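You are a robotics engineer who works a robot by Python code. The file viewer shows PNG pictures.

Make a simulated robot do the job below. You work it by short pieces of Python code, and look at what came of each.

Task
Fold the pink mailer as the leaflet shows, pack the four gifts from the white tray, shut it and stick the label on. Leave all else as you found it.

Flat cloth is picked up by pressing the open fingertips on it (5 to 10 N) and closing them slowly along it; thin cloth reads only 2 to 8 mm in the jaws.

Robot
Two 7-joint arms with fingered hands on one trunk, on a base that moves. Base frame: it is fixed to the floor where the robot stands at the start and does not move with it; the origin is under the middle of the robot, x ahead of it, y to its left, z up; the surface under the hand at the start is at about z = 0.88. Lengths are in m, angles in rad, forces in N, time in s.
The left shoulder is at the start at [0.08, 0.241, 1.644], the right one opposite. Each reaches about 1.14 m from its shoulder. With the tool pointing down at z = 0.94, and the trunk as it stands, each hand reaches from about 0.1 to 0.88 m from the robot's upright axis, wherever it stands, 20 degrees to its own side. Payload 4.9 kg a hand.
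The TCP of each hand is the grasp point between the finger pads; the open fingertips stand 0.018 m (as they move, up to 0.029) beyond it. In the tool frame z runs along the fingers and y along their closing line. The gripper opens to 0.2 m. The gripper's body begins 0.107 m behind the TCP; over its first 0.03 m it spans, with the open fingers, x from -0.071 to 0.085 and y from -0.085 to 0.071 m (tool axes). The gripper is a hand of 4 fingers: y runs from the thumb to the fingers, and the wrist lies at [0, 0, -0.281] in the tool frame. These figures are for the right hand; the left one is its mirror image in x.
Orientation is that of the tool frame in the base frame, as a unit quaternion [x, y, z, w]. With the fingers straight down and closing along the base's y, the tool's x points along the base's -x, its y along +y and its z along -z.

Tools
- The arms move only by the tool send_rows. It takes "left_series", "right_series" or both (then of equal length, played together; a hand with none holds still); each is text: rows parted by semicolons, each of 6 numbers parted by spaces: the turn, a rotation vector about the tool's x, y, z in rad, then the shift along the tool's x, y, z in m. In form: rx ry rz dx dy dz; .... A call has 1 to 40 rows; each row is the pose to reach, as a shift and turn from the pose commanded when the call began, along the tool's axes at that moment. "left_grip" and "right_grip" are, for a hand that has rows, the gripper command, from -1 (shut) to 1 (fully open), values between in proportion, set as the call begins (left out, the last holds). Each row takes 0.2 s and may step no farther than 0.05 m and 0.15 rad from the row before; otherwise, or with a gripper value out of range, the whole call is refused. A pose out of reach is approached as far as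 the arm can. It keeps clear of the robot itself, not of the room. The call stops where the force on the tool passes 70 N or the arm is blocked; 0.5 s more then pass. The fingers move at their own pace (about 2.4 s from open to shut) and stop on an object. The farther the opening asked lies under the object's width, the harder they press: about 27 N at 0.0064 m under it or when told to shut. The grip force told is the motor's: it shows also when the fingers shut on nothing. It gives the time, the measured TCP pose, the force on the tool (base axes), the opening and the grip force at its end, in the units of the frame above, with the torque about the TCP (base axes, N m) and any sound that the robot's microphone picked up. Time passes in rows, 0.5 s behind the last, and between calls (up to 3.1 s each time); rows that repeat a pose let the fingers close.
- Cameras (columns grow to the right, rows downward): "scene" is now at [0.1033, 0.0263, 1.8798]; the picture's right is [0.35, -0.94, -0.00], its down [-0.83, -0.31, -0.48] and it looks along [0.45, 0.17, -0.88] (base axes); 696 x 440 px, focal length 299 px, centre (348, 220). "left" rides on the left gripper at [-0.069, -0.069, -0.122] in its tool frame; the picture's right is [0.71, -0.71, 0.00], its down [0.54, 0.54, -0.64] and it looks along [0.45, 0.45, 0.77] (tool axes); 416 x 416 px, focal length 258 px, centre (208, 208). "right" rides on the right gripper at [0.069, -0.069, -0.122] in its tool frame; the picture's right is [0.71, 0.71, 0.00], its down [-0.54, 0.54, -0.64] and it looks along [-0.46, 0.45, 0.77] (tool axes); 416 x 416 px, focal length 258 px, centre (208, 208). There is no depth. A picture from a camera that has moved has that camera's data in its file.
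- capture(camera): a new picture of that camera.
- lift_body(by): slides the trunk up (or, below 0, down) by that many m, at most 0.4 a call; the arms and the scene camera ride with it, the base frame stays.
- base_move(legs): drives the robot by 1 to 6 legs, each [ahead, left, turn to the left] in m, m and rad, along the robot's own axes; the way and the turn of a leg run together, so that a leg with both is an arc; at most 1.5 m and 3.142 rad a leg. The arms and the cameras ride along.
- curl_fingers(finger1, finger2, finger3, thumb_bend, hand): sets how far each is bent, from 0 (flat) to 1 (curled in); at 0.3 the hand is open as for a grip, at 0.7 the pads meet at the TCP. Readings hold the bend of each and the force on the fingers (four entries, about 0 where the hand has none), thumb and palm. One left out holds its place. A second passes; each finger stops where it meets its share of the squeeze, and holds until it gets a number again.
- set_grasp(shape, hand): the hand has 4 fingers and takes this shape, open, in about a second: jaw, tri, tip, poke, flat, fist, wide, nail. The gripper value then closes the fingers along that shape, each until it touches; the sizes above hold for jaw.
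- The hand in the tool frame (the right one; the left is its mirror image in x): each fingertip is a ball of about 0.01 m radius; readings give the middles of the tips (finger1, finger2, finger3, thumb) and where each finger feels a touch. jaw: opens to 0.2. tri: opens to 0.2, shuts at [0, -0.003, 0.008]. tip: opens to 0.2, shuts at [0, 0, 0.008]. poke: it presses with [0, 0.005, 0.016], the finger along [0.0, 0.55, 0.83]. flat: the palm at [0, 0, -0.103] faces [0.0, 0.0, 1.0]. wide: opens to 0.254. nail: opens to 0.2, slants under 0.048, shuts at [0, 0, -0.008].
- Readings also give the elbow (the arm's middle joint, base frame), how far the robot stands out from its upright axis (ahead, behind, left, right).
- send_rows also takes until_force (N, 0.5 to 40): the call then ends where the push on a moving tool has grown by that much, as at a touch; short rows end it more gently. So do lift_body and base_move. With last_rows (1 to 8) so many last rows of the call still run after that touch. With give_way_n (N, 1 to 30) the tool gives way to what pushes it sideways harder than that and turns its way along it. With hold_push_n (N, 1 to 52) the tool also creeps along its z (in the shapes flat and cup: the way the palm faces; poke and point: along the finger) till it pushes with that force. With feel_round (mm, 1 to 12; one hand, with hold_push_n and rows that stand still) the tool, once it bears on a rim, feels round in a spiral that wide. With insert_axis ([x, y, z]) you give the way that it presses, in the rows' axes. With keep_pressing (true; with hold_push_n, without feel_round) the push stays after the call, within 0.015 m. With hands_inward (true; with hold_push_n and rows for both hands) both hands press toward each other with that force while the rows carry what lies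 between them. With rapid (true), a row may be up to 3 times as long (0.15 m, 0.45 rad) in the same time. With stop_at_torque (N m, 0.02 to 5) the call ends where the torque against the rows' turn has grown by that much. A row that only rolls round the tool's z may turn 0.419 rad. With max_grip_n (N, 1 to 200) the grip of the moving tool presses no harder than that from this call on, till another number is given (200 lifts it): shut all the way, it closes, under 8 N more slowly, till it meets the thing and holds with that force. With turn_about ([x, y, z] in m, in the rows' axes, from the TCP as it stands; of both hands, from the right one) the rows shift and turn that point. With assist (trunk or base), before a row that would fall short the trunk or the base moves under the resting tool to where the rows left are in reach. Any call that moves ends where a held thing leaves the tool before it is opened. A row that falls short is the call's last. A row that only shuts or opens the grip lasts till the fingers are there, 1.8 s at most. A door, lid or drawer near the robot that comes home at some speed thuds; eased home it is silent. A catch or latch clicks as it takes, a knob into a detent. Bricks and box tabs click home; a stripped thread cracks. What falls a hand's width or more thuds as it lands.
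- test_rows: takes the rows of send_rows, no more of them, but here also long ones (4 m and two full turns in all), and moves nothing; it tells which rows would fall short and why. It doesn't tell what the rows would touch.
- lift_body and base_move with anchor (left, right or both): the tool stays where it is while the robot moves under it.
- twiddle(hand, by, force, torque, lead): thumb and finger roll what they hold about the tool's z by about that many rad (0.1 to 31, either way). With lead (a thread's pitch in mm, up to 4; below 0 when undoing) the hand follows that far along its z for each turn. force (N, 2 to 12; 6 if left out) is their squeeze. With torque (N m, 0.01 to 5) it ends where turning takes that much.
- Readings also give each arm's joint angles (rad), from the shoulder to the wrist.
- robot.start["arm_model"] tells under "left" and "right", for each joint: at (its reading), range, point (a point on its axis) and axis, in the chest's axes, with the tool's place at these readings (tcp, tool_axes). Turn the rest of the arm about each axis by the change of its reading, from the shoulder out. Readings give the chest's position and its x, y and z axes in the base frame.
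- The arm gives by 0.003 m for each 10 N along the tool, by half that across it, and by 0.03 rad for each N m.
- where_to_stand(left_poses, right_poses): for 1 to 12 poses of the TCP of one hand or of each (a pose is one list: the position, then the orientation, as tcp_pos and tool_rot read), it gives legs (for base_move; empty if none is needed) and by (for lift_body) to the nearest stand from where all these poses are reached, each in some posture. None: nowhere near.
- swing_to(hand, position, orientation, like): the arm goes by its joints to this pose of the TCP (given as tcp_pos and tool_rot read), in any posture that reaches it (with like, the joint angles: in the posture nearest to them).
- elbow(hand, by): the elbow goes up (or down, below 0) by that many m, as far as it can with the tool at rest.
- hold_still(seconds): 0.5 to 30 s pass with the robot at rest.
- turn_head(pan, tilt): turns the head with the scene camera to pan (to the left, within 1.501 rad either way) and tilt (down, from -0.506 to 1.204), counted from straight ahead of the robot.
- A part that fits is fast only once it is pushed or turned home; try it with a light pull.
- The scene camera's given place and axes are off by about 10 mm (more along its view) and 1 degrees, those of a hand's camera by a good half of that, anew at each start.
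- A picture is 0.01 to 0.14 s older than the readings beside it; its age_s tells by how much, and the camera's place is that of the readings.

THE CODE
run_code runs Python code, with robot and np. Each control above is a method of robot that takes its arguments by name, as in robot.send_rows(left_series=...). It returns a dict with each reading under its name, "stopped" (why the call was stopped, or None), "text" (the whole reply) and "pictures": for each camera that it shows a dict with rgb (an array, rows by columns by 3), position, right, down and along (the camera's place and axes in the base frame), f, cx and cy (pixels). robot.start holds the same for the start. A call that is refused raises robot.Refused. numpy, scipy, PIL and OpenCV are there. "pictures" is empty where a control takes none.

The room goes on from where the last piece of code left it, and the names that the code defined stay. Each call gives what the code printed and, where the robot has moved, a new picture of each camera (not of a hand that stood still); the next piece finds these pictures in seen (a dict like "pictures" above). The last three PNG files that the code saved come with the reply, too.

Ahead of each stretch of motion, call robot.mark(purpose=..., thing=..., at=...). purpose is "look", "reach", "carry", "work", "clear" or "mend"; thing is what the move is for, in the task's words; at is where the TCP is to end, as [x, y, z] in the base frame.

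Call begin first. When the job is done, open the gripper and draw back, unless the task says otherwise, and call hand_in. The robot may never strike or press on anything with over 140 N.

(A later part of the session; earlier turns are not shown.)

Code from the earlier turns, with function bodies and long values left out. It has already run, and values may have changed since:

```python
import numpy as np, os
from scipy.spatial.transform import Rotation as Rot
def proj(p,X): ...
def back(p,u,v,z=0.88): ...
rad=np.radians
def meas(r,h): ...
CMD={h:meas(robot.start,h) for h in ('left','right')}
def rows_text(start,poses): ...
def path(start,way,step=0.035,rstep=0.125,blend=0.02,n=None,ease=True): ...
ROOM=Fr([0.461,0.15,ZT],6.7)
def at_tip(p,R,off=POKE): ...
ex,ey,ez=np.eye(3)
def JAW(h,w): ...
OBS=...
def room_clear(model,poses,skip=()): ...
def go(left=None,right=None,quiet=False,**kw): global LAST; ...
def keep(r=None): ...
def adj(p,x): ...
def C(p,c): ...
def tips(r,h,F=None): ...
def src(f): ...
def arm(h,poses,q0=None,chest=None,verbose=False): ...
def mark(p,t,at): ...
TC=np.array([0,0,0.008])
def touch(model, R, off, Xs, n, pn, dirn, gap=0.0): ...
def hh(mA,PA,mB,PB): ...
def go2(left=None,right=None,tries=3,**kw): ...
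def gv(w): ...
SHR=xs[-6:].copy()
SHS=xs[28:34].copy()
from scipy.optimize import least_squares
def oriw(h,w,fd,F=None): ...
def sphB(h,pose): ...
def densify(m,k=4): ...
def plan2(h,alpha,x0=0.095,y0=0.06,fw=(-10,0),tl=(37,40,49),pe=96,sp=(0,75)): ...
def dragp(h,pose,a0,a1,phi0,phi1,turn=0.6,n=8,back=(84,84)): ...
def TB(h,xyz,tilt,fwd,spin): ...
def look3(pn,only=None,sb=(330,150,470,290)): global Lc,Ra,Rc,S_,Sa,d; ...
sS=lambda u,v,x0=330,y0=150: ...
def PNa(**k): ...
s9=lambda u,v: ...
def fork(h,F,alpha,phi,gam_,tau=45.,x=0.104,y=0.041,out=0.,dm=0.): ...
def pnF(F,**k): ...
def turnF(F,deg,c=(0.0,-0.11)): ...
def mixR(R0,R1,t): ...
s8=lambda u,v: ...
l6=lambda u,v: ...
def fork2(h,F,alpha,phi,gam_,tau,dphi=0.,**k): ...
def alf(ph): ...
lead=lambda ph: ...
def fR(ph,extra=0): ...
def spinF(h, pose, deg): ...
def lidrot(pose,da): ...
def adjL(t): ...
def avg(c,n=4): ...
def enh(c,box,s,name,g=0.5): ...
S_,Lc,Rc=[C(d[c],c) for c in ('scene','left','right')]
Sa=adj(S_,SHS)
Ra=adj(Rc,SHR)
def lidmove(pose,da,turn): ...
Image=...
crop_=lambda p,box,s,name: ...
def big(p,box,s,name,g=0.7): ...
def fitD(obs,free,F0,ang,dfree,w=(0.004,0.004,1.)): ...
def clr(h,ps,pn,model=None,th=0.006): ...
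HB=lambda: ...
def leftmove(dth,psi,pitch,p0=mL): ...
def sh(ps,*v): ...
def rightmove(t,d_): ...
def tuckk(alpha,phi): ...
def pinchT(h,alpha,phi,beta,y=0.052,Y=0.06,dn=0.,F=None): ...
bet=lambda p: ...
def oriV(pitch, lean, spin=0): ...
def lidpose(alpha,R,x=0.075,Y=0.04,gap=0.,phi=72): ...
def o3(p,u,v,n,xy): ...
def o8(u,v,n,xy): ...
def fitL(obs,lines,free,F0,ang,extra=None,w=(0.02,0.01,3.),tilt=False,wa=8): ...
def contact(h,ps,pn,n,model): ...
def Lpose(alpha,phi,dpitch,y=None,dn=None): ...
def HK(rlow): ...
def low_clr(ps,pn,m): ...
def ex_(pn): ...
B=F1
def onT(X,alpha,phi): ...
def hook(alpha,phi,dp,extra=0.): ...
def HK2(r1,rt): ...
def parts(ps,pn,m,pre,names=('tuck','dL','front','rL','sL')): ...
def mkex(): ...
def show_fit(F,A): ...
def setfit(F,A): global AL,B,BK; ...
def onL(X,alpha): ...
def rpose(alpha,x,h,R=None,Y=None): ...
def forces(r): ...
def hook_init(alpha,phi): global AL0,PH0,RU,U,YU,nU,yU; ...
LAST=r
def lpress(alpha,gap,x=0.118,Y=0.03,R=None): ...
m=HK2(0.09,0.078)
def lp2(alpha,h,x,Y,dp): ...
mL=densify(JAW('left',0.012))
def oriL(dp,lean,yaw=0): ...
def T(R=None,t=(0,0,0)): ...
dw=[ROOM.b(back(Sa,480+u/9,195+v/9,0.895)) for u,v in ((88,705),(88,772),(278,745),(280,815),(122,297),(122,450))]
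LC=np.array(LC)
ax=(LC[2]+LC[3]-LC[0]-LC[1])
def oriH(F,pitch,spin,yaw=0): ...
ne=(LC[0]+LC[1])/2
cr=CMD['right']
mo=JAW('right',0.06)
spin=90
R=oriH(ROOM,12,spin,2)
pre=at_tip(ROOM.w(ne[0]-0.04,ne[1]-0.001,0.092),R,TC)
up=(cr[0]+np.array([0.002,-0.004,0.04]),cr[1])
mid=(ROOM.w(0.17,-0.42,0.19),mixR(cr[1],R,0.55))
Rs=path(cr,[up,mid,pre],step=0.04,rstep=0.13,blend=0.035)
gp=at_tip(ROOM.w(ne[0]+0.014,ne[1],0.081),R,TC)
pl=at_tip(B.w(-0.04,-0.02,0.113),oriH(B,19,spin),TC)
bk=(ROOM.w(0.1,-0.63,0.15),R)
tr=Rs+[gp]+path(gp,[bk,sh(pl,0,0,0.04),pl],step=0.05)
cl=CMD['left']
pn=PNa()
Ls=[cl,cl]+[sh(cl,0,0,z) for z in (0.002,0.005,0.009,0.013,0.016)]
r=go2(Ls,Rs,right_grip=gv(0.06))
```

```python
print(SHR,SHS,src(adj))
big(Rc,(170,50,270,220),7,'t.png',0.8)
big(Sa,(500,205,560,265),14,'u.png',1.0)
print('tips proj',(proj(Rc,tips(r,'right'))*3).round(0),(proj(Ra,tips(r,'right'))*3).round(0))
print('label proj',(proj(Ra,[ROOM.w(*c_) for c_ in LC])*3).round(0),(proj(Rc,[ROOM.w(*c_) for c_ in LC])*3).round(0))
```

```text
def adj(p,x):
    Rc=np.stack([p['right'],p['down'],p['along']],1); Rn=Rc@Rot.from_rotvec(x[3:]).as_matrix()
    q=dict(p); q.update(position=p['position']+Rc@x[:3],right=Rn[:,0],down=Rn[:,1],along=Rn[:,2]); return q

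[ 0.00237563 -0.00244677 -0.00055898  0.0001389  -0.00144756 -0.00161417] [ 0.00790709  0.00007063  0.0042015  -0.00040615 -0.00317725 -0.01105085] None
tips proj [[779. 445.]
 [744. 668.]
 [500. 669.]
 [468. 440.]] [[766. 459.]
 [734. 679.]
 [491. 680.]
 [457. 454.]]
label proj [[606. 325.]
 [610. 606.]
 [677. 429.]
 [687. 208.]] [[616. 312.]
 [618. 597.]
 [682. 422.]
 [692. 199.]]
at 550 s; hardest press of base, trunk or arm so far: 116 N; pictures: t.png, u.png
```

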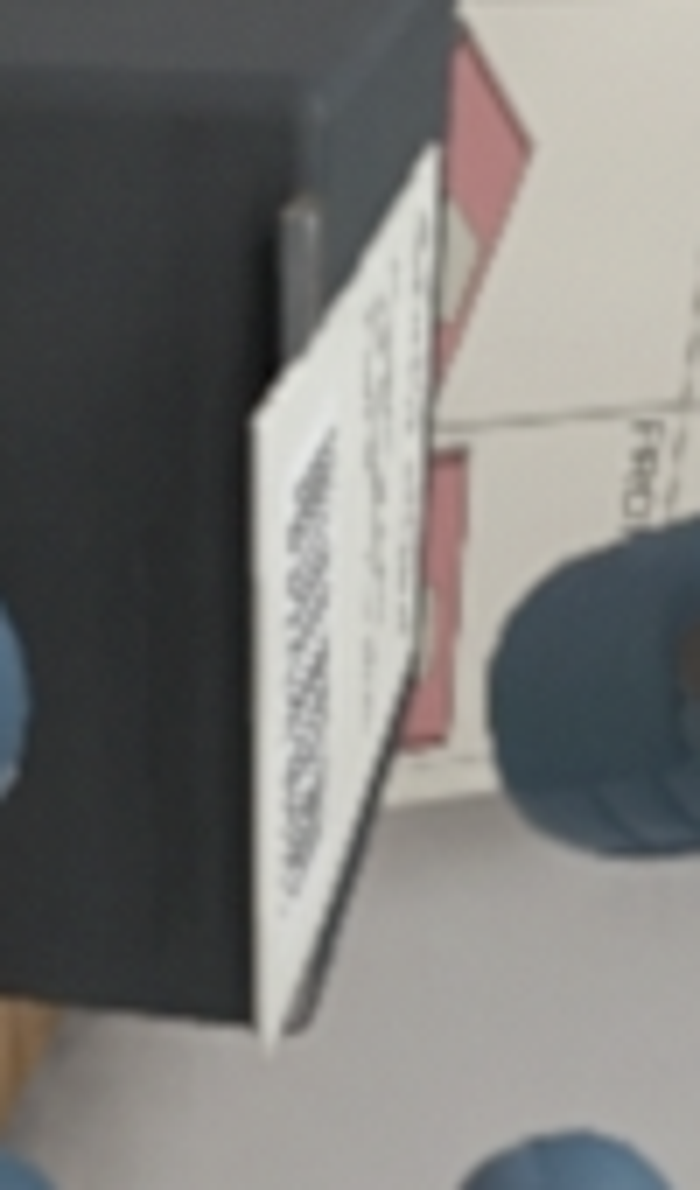

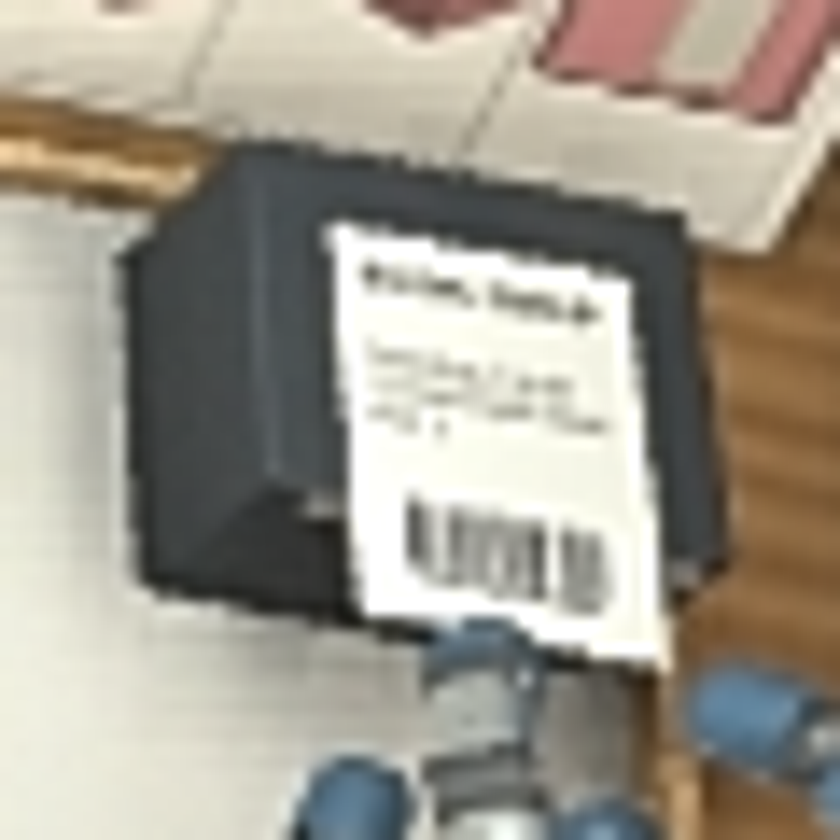

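```python
ur=np.array([(252,420),(268,1055),(417,668),(438,143)])/7+[170,50]; us=np.array([(363,612),(668,668),(632,277),(330,225)])/14+[500,205]
def labc(x):
    R=Rot.from_rotvec(x[3:6]).as_matrix(); return np.array([ROOM.w(*(x[:3]+R@np.array([sx*x[6]/2,sy*x[7]/2,0]))) for sx,sy in((-1,1),(-1,-1),(1,-1),(1,1))])
for cam in (Ra,Rc):
    f=lambda x:np.r_[(proj(cam,labc(x))-ur).ravel()/1.0,(proj(Sa,labc(x)+[x[8],x[9],0])-us).ravel()/0.4,x[8:10]/0.002]
    s=least_squares(f,[0.25,-0.645,0.081,0,0,0.03,0.116,0.076,0,0]); x_=s.x; print(x_[:3].round(4),np.degrees(x_[3:6]).round(1),x_[6:].round(4),s.fun.round(1)); print(np.round([ROOM.b(c_) for c_ in labc(x_)],4))
    if cam is Ra: XL=x_.copy()
# peel bar's left end
print(ROOM.b(back(Ra,170+300/7,50+205/7,0.88+0.079)), ROOM.b(back(Sa,500+320/14,205+505/14,0.88+0.080)), ROOM.b(back(Sa,500+685/14,205+575/14,0.88+0.080)))
```

```text
[ 0.2516 -0.6447  0.0848] [-1.  -0.8  2.1] [ 0.1117  0.0752 -0.0014  0.0018] [-0.1 -0.6 -0.3  1.5  0.1 -1.9 -0.   0.5 -0.5 -0.7  0.3 -0.7 -0.1  0.3  1.1  0.6 -0.7  0.9]
[[ 0.1944 -0.6092  0.0834]
 [ 0.1971 -0.6844  0.0848]
 [ 0.3088 -0.6802  0.0863]
 [ 0.306  -0.6051  0.0849]]
[ 0.2517 -0.6476  0.0829] [-0.9 -0.9  2.2] [ 0.112   0.0756 -0.0006  0.0035] [-0.  -0.6 -0.3  1.2  0.1 -2.  -0.1  0.4 -0.5 -0.5  0.5 -0.6  0.1  0.4  1.2  0.7 -0.3  1.8]
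[[ 0.1943 -0.612   0.0814]
 [ 0.1972 -0.6875  0.0826]
 [ 0.3091 -0.6833  0.0844]
 [ 0.3062 -0.6077  0.0832]]
[ 0.23832422 -0.60012107  0.079     ] [ 0.22268194 -0.59969734  0.08      ] [ 0.22541423 -0.69056301  0.08      ]
at 550 s; hardest press of base, trunk or arm so far: 116 N; pictures: none, as the robot has not moved
```

```python
cr=CMD['right']; R=cr[1]
gp=at_tip(ROOM.w(0.2055,-0.646,0.084),R,TC)
w1=at_tip(ROOM.w(0.178,-0.6468,0.0855),R,TC)
Rs=path(cr,[w1,gp],step=0.014,blend=0.01); print(len(Rs),room_clear(JAW('right',0.045),Rs))
mark('reach','label',gp[0])
r=go2(None,Rs,right_grip=gv(0.042),max_grip_n=14); print(r['stopped'],r['right_force'])
print([ROOM.b(x_).round(4) for x_ in tips(r,'right')])
assert not r['stopped'] and np.linalg.norm(r['right_force'])<2.5
d=keep(); Rc=C(d['right'],'right'); big(Rc,(0,0,416,416),3,'r.png',0.8)
```

```text
5 {'label': (0.006, 'f3d', 3), 'trayrimR2': (0.023, 'f3p', 4), 'trayfloor': (0.028, 'f3p', 4), 'dowels': (0.017, 'thp', 3), 'table': (0.036, 'f3p', 3), 'trayrimR': (0.022, 'f3p', 4), 'disp': (0.017, 'f3d', 4)}
None [-0.8, 0.2, -0.2]
[array([ 0.2123, -0.624 ,  0.1037]), array([ 0.2138, -0.6674,  0.1025]), array([ 0.2053, -0.6688,  0.0613]), array([ 0.2036, -0.6238,  0.0608])]
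at 551 s; hardest press of base, trunk or arm so far: 116 N; pictures: scene, right, r.png
```

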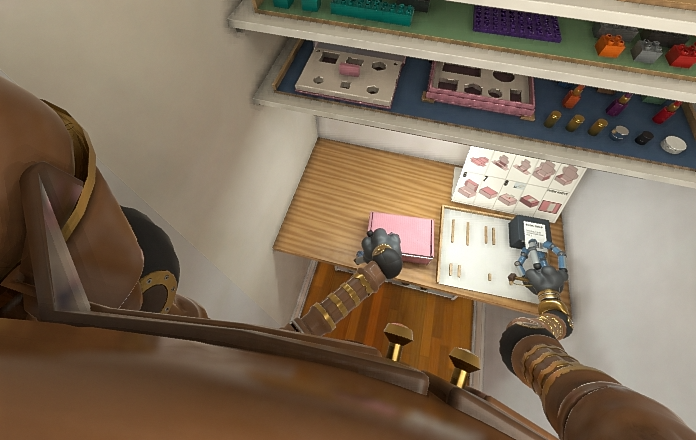

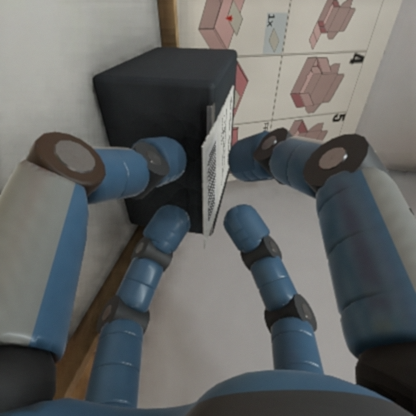

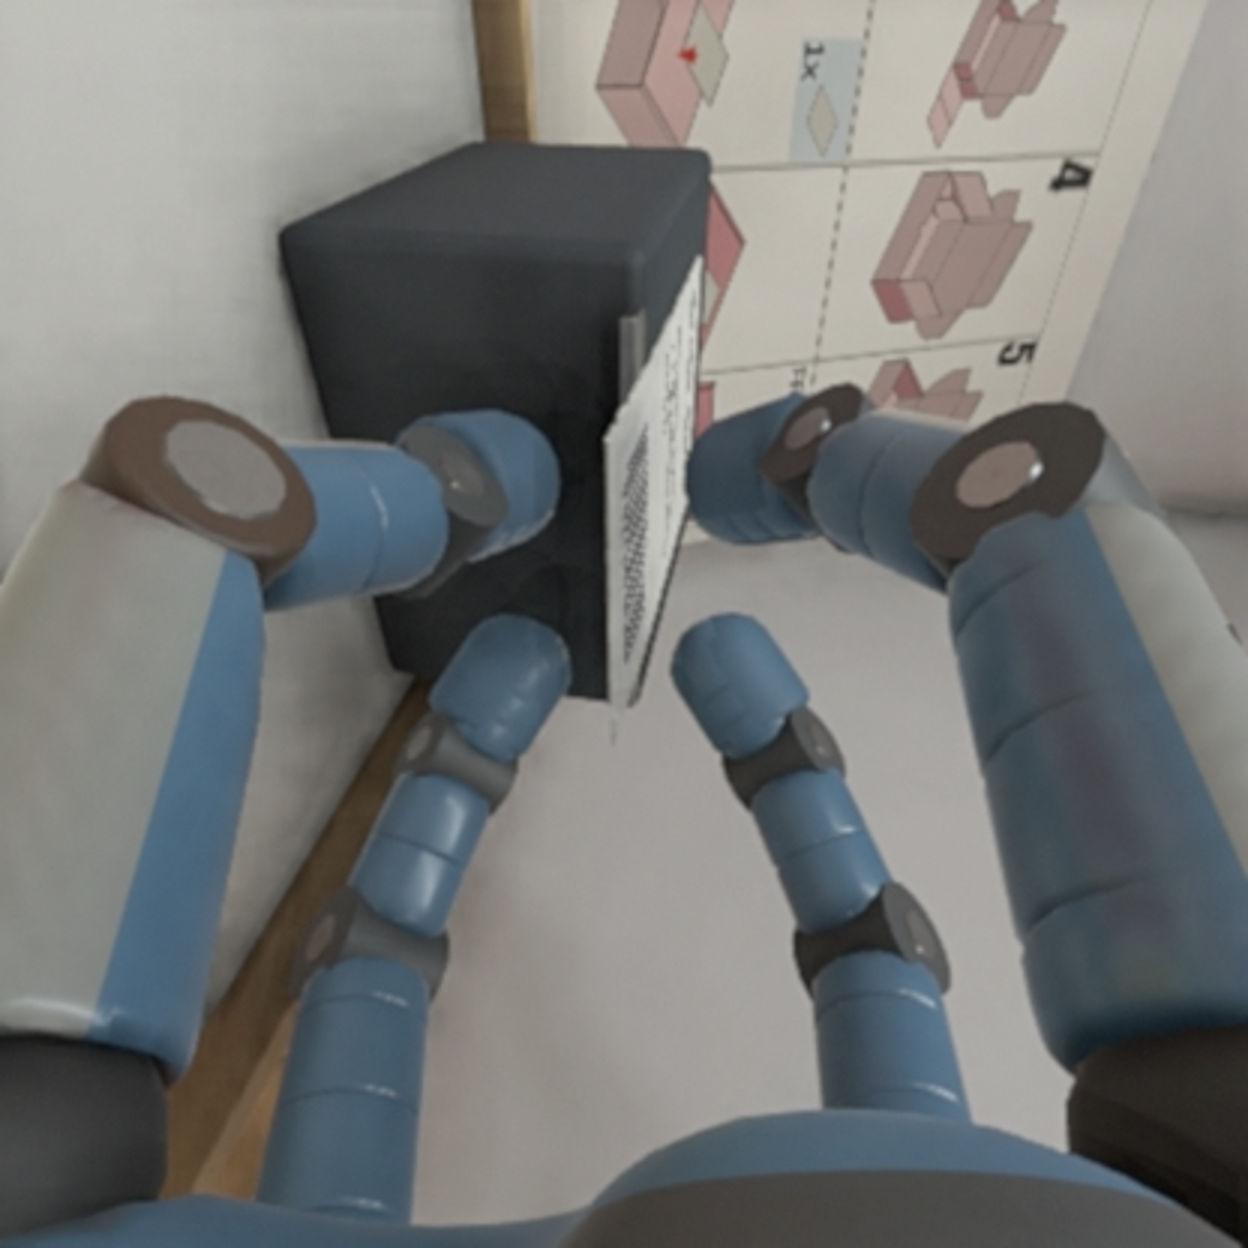

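```python
mark('reach','label',gp[0])
r=go(None,[gp],quiet=True,right_grip=-1,max_grip_n=14); print(r['stopped'],r['right_force'],r['right_moment'],r['right_grip_width'],r['right_grip_force'],r['right_finger forces'],r['right_touch'])
print([ROOM.b(x_).round(4) for x_ in tips(r,'right')]); print([l for l in r['text'].split('\n') if 'heard' in l])
d=keep(); Rc=C(d['right'],'right'); big(Rc,(0,0,416,416),3,'r.png',0.8)
```

```text
None [-2.9, 2.6, 0.5] [-0.01, 0.03, 0.03] 0.0013 9.7 [2.6, 3.3, 0.0, 0.1, 0.0, 0.0] [[0.0081, -0.0034, 0.0082], [-0.0036, 0.0085, 0.0078], None, None]
[array([ 0.2107, -0.6372,  0.0929]), array([ 0.2109, -0.6548,  0.0925]), array([ 0.209 , -0.6546,  0.0742]), array([ 0.2083, -0.6386,  0.0746])]
[]
at 553 s; hardest press of base, trunk or arm so far: 116 N; pictures: scene, right, r.png
```

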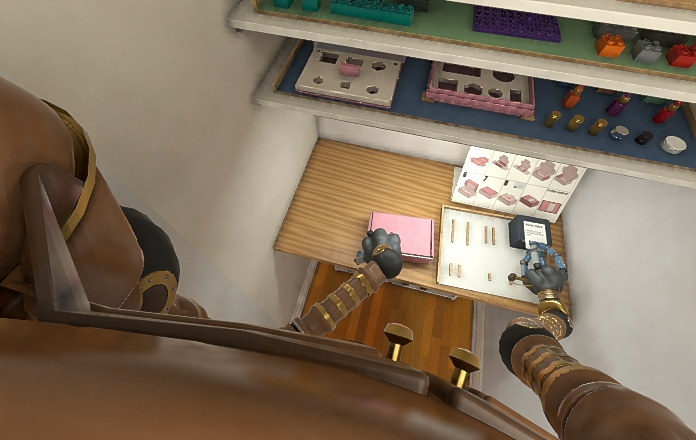

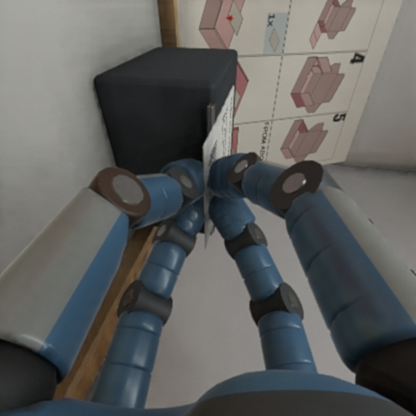

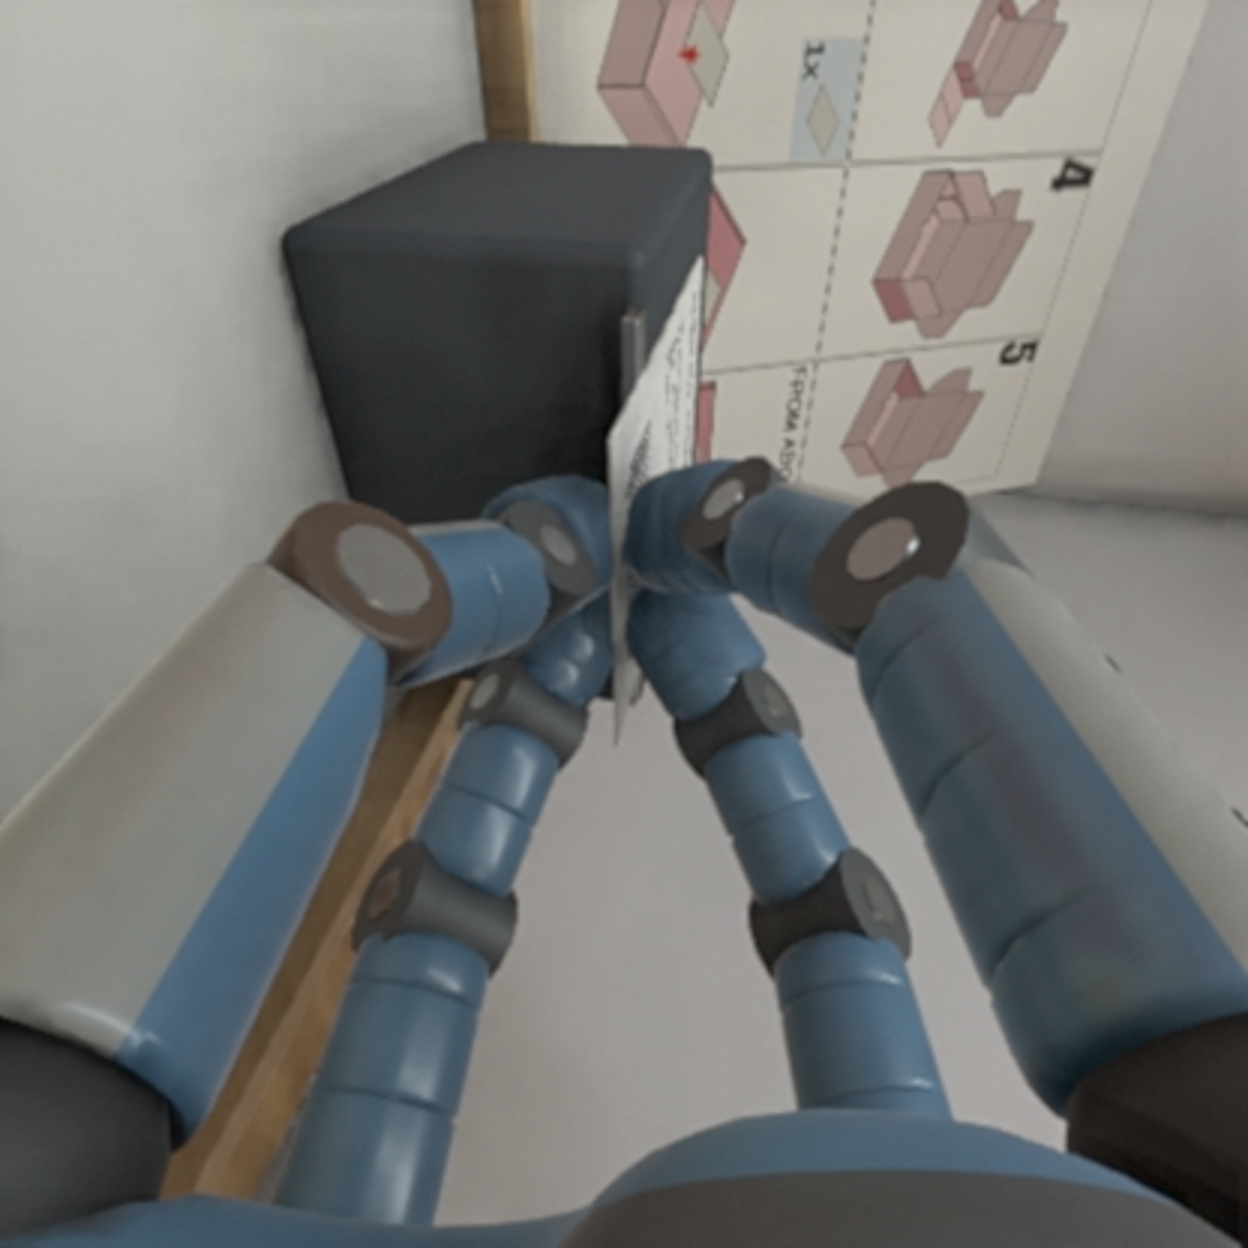

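```python
Rs=[(gp[0]+ROOM.R@np.array([-0.005*k,-0.0002*k,0.0018*k]),gp[1]) for k in range(1,7)]
mark('work','label',Rs[-1][0])
r=go(None,Rs,quiet=True,until_force=12); print(r['stopped'],r['right_force'],r['right_moment'],r['right_grip_width'],r['right_grip_force'],r['right_finger forces'],r['right_touch'])
print([ROOM.b(x_).round(4) for x_ in tips(r,'right')]); print([l for l in r['text'].split('\n') if 'heard' in l])
d=keep(); Rc=C(d['right'],'right'); Sa=adj(C(d['scene'],'scene'),SHS); big(Rc,(0,0,416,416),3,'r.png',0.8); big(Sa,(500,205,570,285),12,'u.png',1.0)
```

```text
None [0.2, 0.1, 0.1] [-0.01, 0.03, -0.01] 0.0002 9.6 [10.9, 10.1, 0.0, 0.0, 15.8, 0.0] [[0.0062, -0.0002, 0.008], [-0.0001, 0.007, 0.0078], None, [-0.0003, -0.0025, 0.0079]]
[array([ 0.181 , -0.6387,  0.1005]), array([ 0.1795, -0.6532,  0.1016]), array([ 0.1781, -0.6555,  0.0859]), array([ 0.179 , -0.6411,  0.0862])]
[]
at 555 s; hardest press of base, trunk or arm so far: 116 N; pictures: scene, right, r.png, u.png
```

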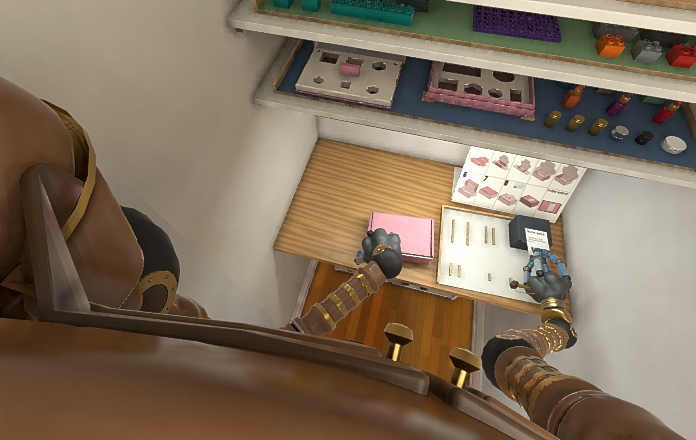

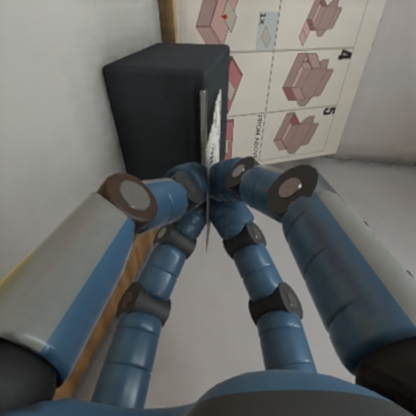

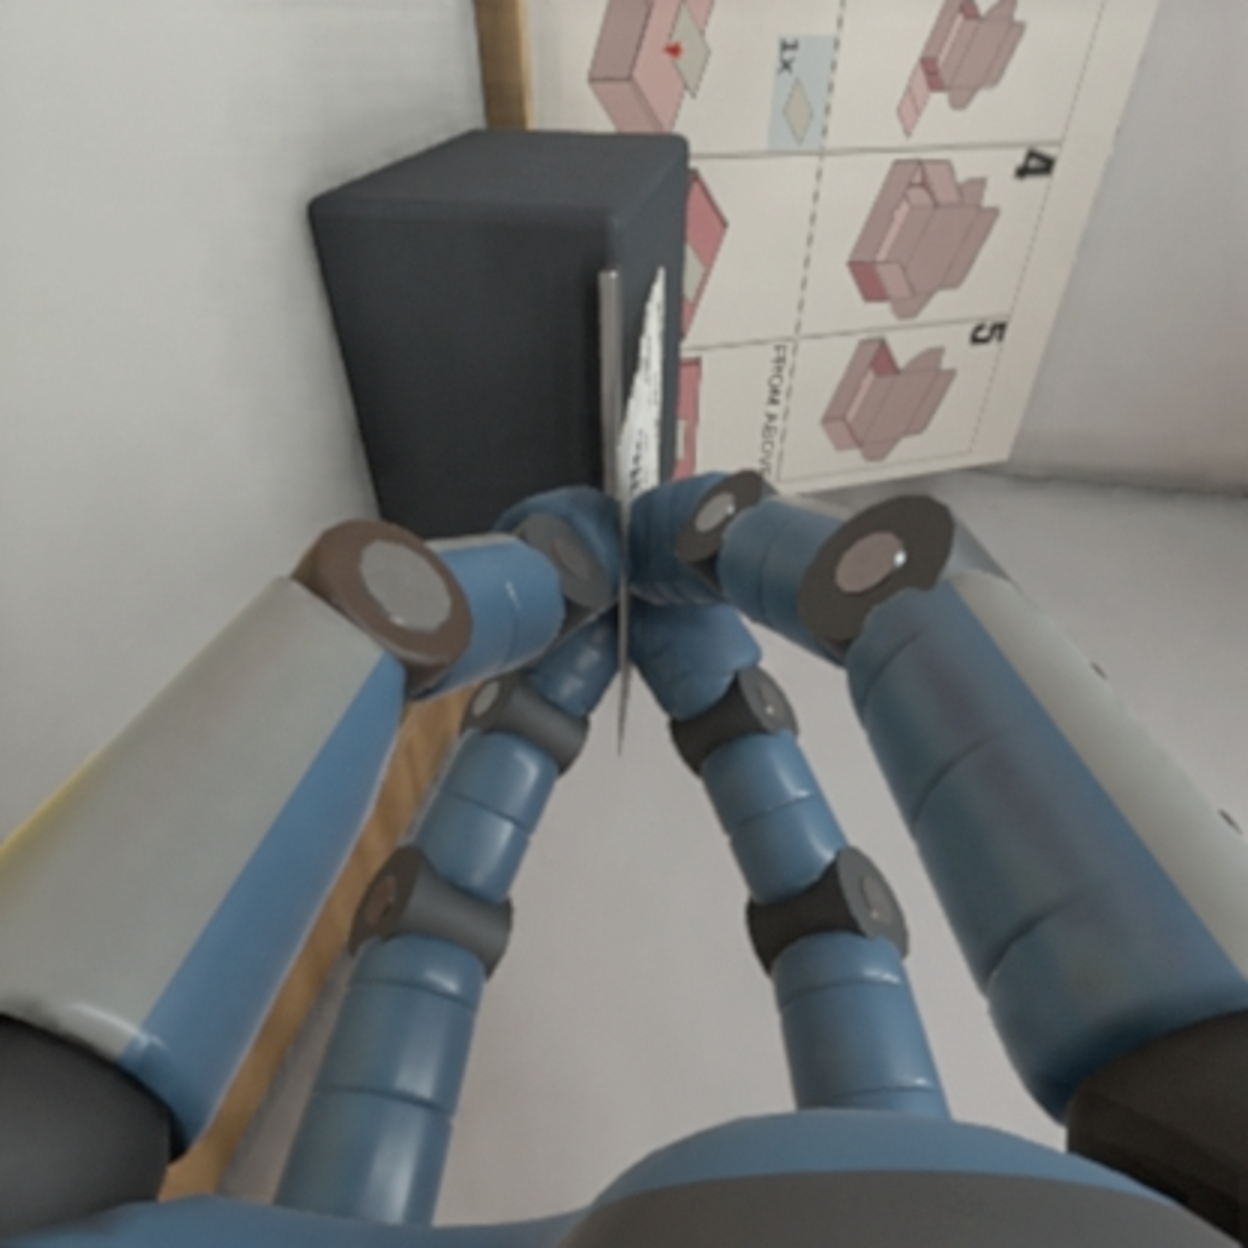

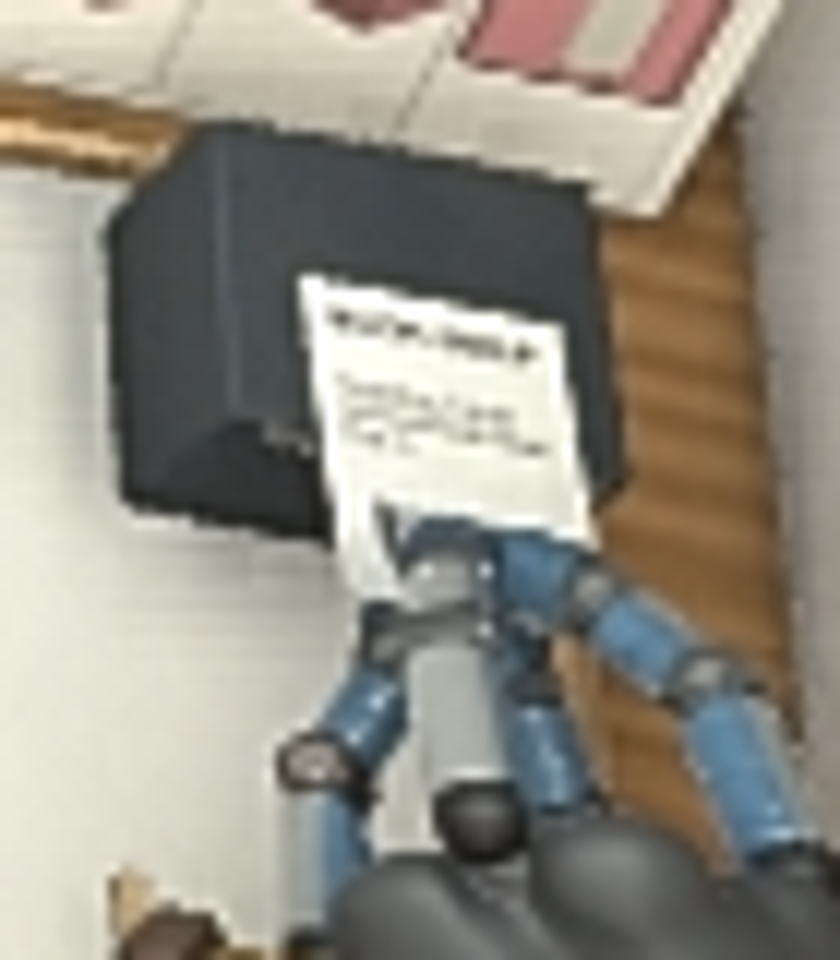

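```python
ims=[robot.capture(camera='scene')['pictures']['scene']['rgb'].astype(float) for _ in range(6)]
av=np.mean(ims,0)
Image.fromarray(av.astype(np.uint8)).crop((505,165,590,225)).resize((85*14,60*14),Image.BICUBIC).save('t.png')
Image.fromarray(av.astype(np.uint8)).crop((535,195,567,217)).resize((32*36,22*36),Image.BICUBIC).save('u.png')
```

```text
at 555 s; hardest press of base, trunk or arm so far: 116 N; pictures: t.png, u.png
```

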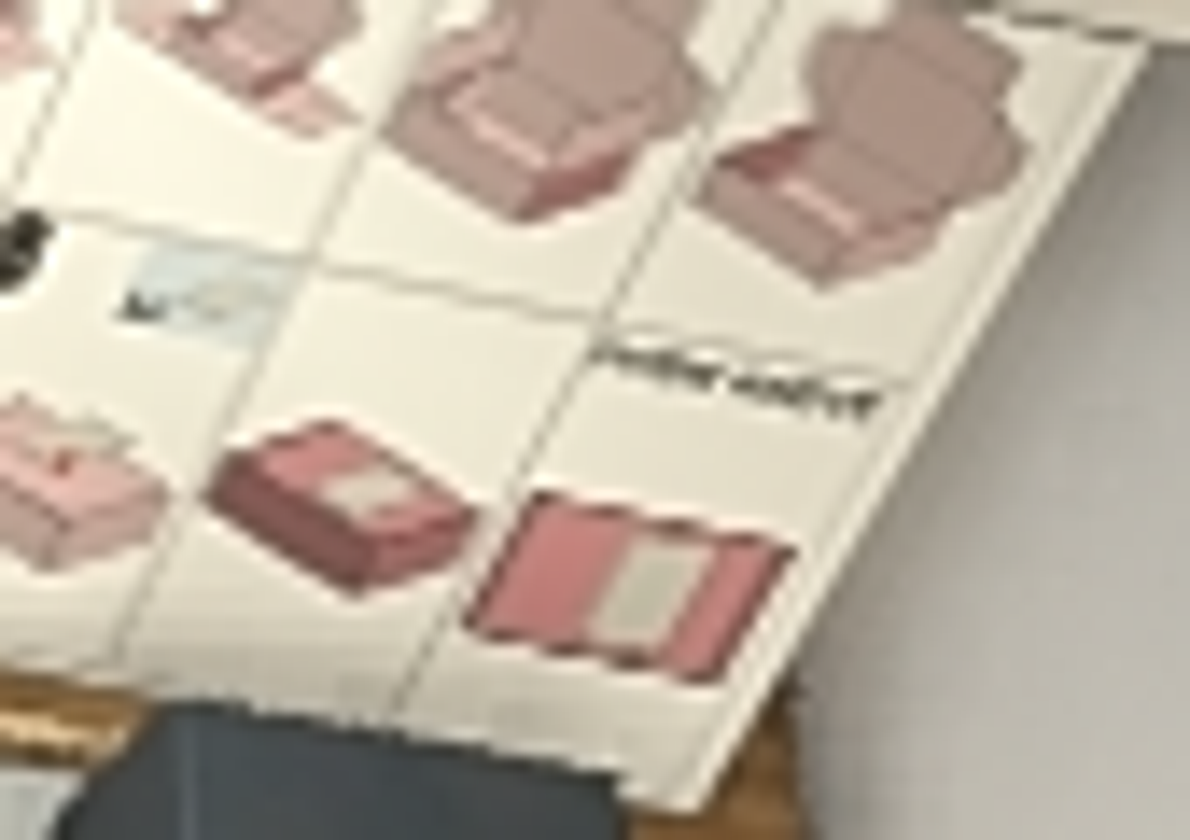

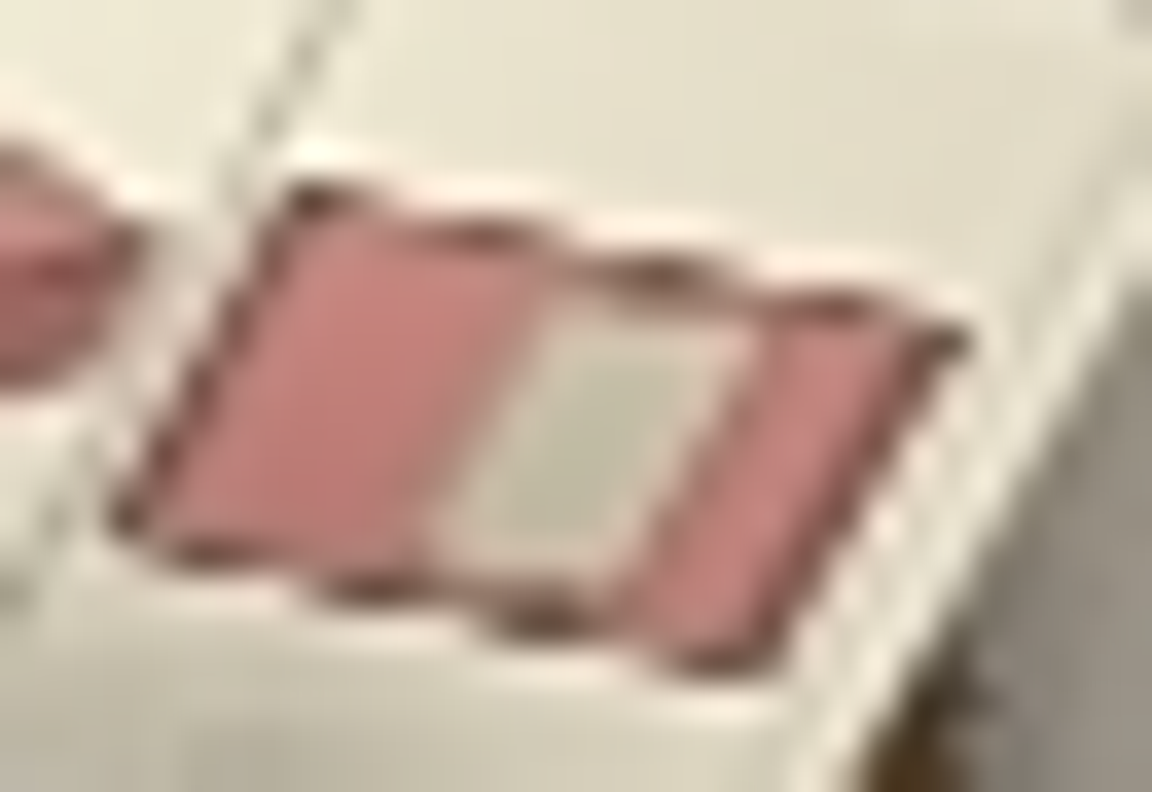

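```python
us=np.array([(352,603),(562,327),(298,275)])/12+[500,205]   # NL, FR, FL
ur=np.array([(619,755),(662,266)])/3                        # NR, FL
x0=XL[:8].copy(); x0[0]-=0.03; x0[2]+=0.005; x0[4]=0.1
def f(x):
    c_=labc(np.r_[x,0.113,0.0755]); return np.r_[(proj(Ra,c_[[1,3]])-ur).ravel(),(proj(Sa,c_[[0,2,3]]+[XL[8],XL[9],0])-us).ravel()/0.4,(x[3]+0.01)/0.02]
s=least_squares(f,x0[:6]); xh=s.x; print(xh[:3].round(4),np.degrees(xh[3:]).round(1),s.fun.round(1))
mr=meas(LAST,'right'); LH=(labc(np.r_[xh,0.113,0.0755])-mr[0])@mr[1]
Hr=np.c_[[0,0,1],[0.7071,-0.7071,0],[0.7071,0.7071,0]]   # fwd, left, up
print('label in hand (fwd,left,up)\n',(LH@Hr).round(4)); print(B.R.T@mr[1]@Hr)
```

```text
[ 0.218  -0.6556  0.0861] [-0.7  5.   3.9] [ 1.1 -9.5  1.3  0.5  3.6  5.5  1.7  3.3  3.4  6.  -0.1]
label in hand (fwd,left,up)
 [[-0.01    0.0256 -0.0055]
 [-0.0081 -0.0498 -0.0042]
 [ 0.1041 -0.0467  0.0091]
 [ 0.1021  0.0287  0.0079]]
[[ 0.97678137  0.06509664  0.2041071 ]
 [-0.06359928  0.99786918 -0.01389723]
 [-0.20458077  0.00059349  0.97884012]]
at 555 s; hardest press of base, trunk or arm so far: 116 N; pictures: none, as the robot has not moved
```

```python
Ra=adj(Rc,SHR)
s=least_squares(f,x0[:6]); xh=s.x; print(xh[:3].round(4),np.degrees(xh[3:]).round(1),s.fun.round(1))
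LH=(labc(np.r_[xh,0.113,0.0755])-mr[0])@mr[1]
print('label in hand (fwd,left,up)\n',(LH@Hr).round(4))
# box seen from the scene camera now
Image.fromarray(av.astype(np.uint8)).crop((360,203,445,273)).resize((85*14,70*14),Image.BICUBIC).save('t.png')
```

```text
[ 0.2233 -0.6502  0.0887] [-0.6  5.5  2.6] [ 0.  -0.   0.1 -0.  -0.3 -0.4 -0.7 -0.6  1.1  1.2 -0.1]
label in hand (fwd,left,up)
 [[-0.0045  0.0321 -0.0011]
 [-0.0041 -0.0434 -0.0003]
 [ 0.1082 -0.0427  0.0121]
 [ 0.1078  0.0328  0.0112]]
at 555 s; hardest press of base, trunk or arm so far: 116 N; pictures: t.png
```

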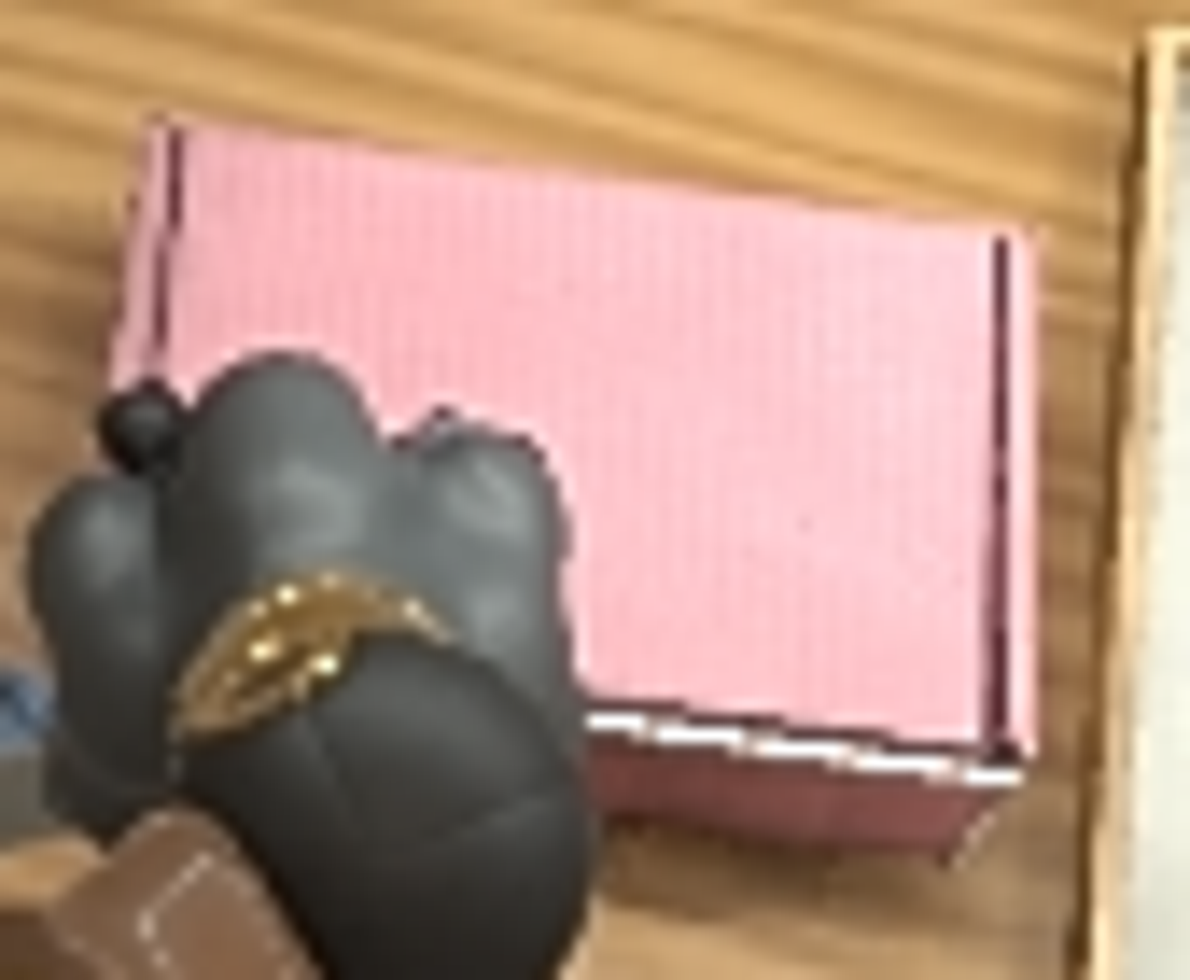

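```python
for u,v,z in ((185,127,0.081),(993,231,0.081),(978,742,0.078),(150,120,0.082),(1037,236,0.082),(1035,760,0.082)):
    print(B.b(back(Sa,360+u/14,203+v/14,B.c[2]+z)).round(4))
pn=PNa(); mS=densify(JAW('right',0.0)); mO=densify(JAW('right',0.016))
for p in (17,20,23,26,30):
    R=oriH(B,p,90)
    for mm in (mS,mO):
        X=touch(mm,R,TC,B.w(-0.04,-0.015,0.14),'lid',pn,-ez,0.0); ps=at_tip(X,R,TC)
        print(p,B.b(X).round(4),contact('right',ps,pn,'lid',mm),clr('right',ps,{k:pn[k] for k in('front','tuck')},mm,0.01),'slope',np.degrees(np.arcsin((B.b(X)[2]-0.0805)/0.1)).round(1))
```

```text
[0.076  0.1059 0.081 ]
[ 0.0753 -0.1131  0.081 ]
[-0.072  -0.1121  0.078 ]
[0.0762 0.1156 0.082 ]
[ 0.0749 -0.1246  0.082 ]
[-0.0766 -0.1255  0.082 ]
17 [-0.04   -0.015   0.1063] (0.0001, 'f3m', array([ 0.14 , -0.037, -0.013])) {('front', 'thm'): -0.0004, ('front', 'f3m'): -0.0004, ('tuck', 'thm'): 0.0014, ('tuck', 'f3d'): 0.0047, ('tuck', 'f3m'): 0.0014, ('tuck', 'thd'): 0.0047} slope 15.0
17 [-0.04   -0.015   0.1102] (0.0, 'f3m', array([ 0.143, -0.042, -0.013])) {('front', 'thm'): -0.0023, ('front', 'f3d'): 0.0077, ('front', 'f3m'): -0.0023, ('front', 'thd'): 0.0077, ('tuck', 'thm'): 0.0005, ('tuck', 'f3d'): 0.003, ('tuck', 'f3m'): 0.0005, ('tuck', 'thd'): 0.003} slope 17.3
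20 [-0.04   -0.015   0.1051] (0.0001, 'f3m', array([ 0.141, -0.037, -0.013])) {('front', 'thm'): 0.0003, ('front', 'f3d'): 0.0096, ('front', 'f3m'): 0.0003, ('front', 'thd'): 0.0096, ('tuck', 'thm'): 0.0016, ('tuck', 'f3d'): 0.0042, ('tuck', 'f3m'): 0.0016, ('tuck', 'thd'): 0.0042} slope 14.3
20 [-0.04   -0.015   0.1088] (0.0001, 'f3m', array([ 0.144, -0.042, -0.013])) {('front', 'thm'): -0.0018, ('front', 'f3d'): 0.0068, ('front', 'f3m'): -0.0018, ('front', 'thd'): 0.0068, ('tuck', 'thm'): 0.0006, ('tuck', 'f3d'): 0.0025, ('tuck', 'f3m'): 0.0006, ('tuck', 'thd'): 0.0025} slope 16.4
23 [-0.04   -0.015   0.1039] (0.0001, 'f3m', array([ 0.142, -0.037, -0.013])) {('front', 'thm'): 0.0008, ('front', 'f3d'): 0.0089, ('front', 'f3m'): 0.0008, ('front', 'thd'): 0.0089, ('tuck', 'thm'): 0.0016, ('tuck', 'f3d'): 0.0037, ('tuck', 'f3m'): 0.0016, ('tuck', 'thd'): 0.0037} slope 13.5
23 [-0.04   -0.015   0.1074] (0.0001, 'f3m', array([ 0.145, -0.042, -0.013])) {('front', 'thm'): -0.0011, ('front', 'f3d'): 0.0059, ('front', 'f3m'): -0.0011, ('front', 'thd'): 0.0059, ('tuck', 'thm'): 0.0006, ('tuck', 'f3d'): 0.002, ('tuck', 'f3m'): 0.0006, ('tuck', 'thd'): 0.002} slope 15.6
26 [-0.04   -0.015   0.1026] (0.0001, 'f3m', array([ 0.142, -0.037, -0.013])) {('front', 'thm'): 0.0014, ('front', 'f3d'): 0.0082, ('front', 'f3m'): 0.0014, ('front', 'thd'): 0.0082, ('tuck', 'thm'): 0.0016, ('tuck', 'f3d'): 0.0033, ('tuck', 'f3m'): 0.0016, ('tuck', 'thd'): 0.0033} slope 12.8
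26 [-0.04   -0.015   0.1059] (0.0001, 'f3m', array([ 0.146, -0.042, -0.013])) {('front', 'thm'): -0.0008, ('front', 'f3d'): 0.0052, ('front', 'f3m'): -0.0008, ('front', 'thd'): 0.0052, ('tuck', 'thm'): 0.0004, ('tuck', 'f3d'): 0.0016, ('tuck', 'f3m'): 0.0004, ('tuck', 'thd'): 0.0016} slope 14.7
30 [-0.04   -0.015   0.1008] (0.0001, 'thm', array([ 0.143,  0.007, -0.013])) {('front', 'thm'): 0.0018, ('front', 'f3d'): 0.0075, ('front', 'f3m'): 0.0018, ('front', 'thd'): 0.0075, ('tuck', 'thm'): 0.0013, ('tuck', 'f3d'): 0.0027, ('tuck', 'f3m'): 0.0013, ('tuck', 'thd'): 0.0027} slope 11.7
30 [-0.04   -0.015   0.1039] (0.0001, 'f3m', array([ 0.147, -0.042, -0.013])) {('front', 'thm'): -0.0003, ('front', 'f3d'): 0.0042, ('front', 'f3m'): -0.0003, ('front', 'thd'): 0.0042, ('tuck', 'thm'): 0.0002, ('tuck', 'f3d'): 0.0011, ('tuck', 'f3m'): 0.0002, ('tuck', 'thd'): 0.0011} slope 13.5
at 555 s; hardest press of base, trunk or arm so far: 116 N; pictures: none, as the robot has not moved
```

```python
cr=CMD['right']; cl=CMD['left']
mLab=(np.r_[mS[0],[np.r_[LH[0]*(1-a)*(1-b)+LH[1]*(1-a)*b+LH[2]*a*b+LH[3]*a*(1-b),0.002] for a in np.linspace(0,1,12) for b in np.linspace(0,1,8)]],list(mS[1])+['lab']*96)
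RH=oriH(B,22,90,-0.3); hov=at_tip(B.w(-0.039,-0.015,0.135),RH,TC)
w1=(cr[0]+ROOM.R@np.array([-0.025,0.01,0.05]),mixR(cr[1],RH,0.1)); w2=sh(hov,0,-0.12,0.02)
Rs=path(cr,[w1,w2,hov],step=0.036,rstep=0.1,blend=0.04); print(len(Rs),room_clear(mLab,Rs),arm('right',Rs))
print(robot.test_rows(right_series=rows_text(cr,Rs))['text'])
pn=PNa()
print([clr('right',ps,pn,mLab,0.02) for ps in Rs[-8:]])
def oriLV(pitch,lean,spin):
    Rm=Rot.from_rotvec([rad(-lean),0,0]).as_matrix()@Rot.from_rotvec([0,rad(pitch),0]).as_matrix()
    w=Rm@np.array([-1,0,0.]); dn_=Rm@np.array([0,0,-1.]); yy=Rm@ey; s=rad(45-spin)
    return oriw('left',w,np.cos(s)*dn_-np.sin(s)*yy)
print(np.degrees(Rot.from_matrix(oriLV(53,0,0).T@cl[1]).magnitude()))
pl=sh(hov,0,0,-0.024)
for pt,ln,sp in ((80,10,0),(85,10,0),(85,20,0),(90,15,0),(80,10,45),(85,10,90),(80,15,90)):
    R=oriLV(pt,ln,sp); h1=at_tip(B.w(0.052,-0.02,0.155),R,TC); h2=at_tip(B.w(0.056,-0.02,0.096),R,TC)
    Ls=path(cl,[h1,h2]); a_=arm('left',Ls)
    print(pt,ln,sp,hh(mL,[h1],mLab,[hov]),hh(mL,[h2],mS,[pl]),a_['margin'],a_['wall'],a_['furn'],room_clear(mL,[h1]))
```

```text
16 {'disp': (0.018, 'lab', 0), 'label': (0.014, 'lab', 0)} {'margin': (0.73, 2, 15), 'err': np.float64(0.0006), 'wall': np.float64(0.075), 'furn': np.float64(0.151), 'q': array([ 0.51, -0.43, -0.63,  1.56,  0.62, -0.05, -0.12])}
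every row is in reach
right fingertips at the last pose, as now bent (base frame): [[0.586, -0.007, 1.024], [0.589, -0.022, 1.024], [0.585, -0.025, 1.009], [0.582, -0.01, 1.009]]
[{}, {}, {}, {}, {}, {}, {}, {}]
3.0299439771093875
80 10 0 (0.024, 'thd', 'lab', 0) (0.023, 'cam', 'f1p', 0) (0.58, 6, 4) 0.112 0.039 {'shelf': (0.032, 'wrist', 0)}
85 10 0 (0.025, 'thd', 'lab', 0) (0.036, 'cam', 'f1p', 0) (0.54, 6, 5) 0.112 0.029 {'shelf': (0.02, 'wrist', 0)}
85 20 0 (0.023, 'thd', 'lab', 0) (0.031, 'cam', 'f1p', 0) (0.62, 6, 5) 0.112 0.039 {'shelf': (0.034, 'wrist', 0)}
90 15 0 (0.025, 'thd', 'lab', 0) (0.045, 'thm', 'f1d', 0) (0.53, 6, 5) 0.112 0.032 {'shelf': (0.023, 'wrist', 0)}
80 10 45 (0.024, 'f1d', 'lab', 0) (0.02, 'f1p', 'f1d', 0) (0.59, 6, 7) 0.112 0.038 {'shelf': (0.032, 'wrist', 0)}
85 10 90 (0.025, 'f1d', 'lab', 0) (0.04, 'f1p', 'f1m', 0) (0.53, 6, 13) 0.112 0.027 {'shelf': (0.02, 'wrist', 0)}
80 15 90 (0.023, 'f1d', 'lab', 0) (0.036, 'f1p', 'f1m', 0) (0.63, 6, 12) 0.111 0.042 {'shelf': (0.037, 'wrist', 0)}
at 555 s; hardest press of base, trunk or arm so far: 116 N; pictures: scene
```

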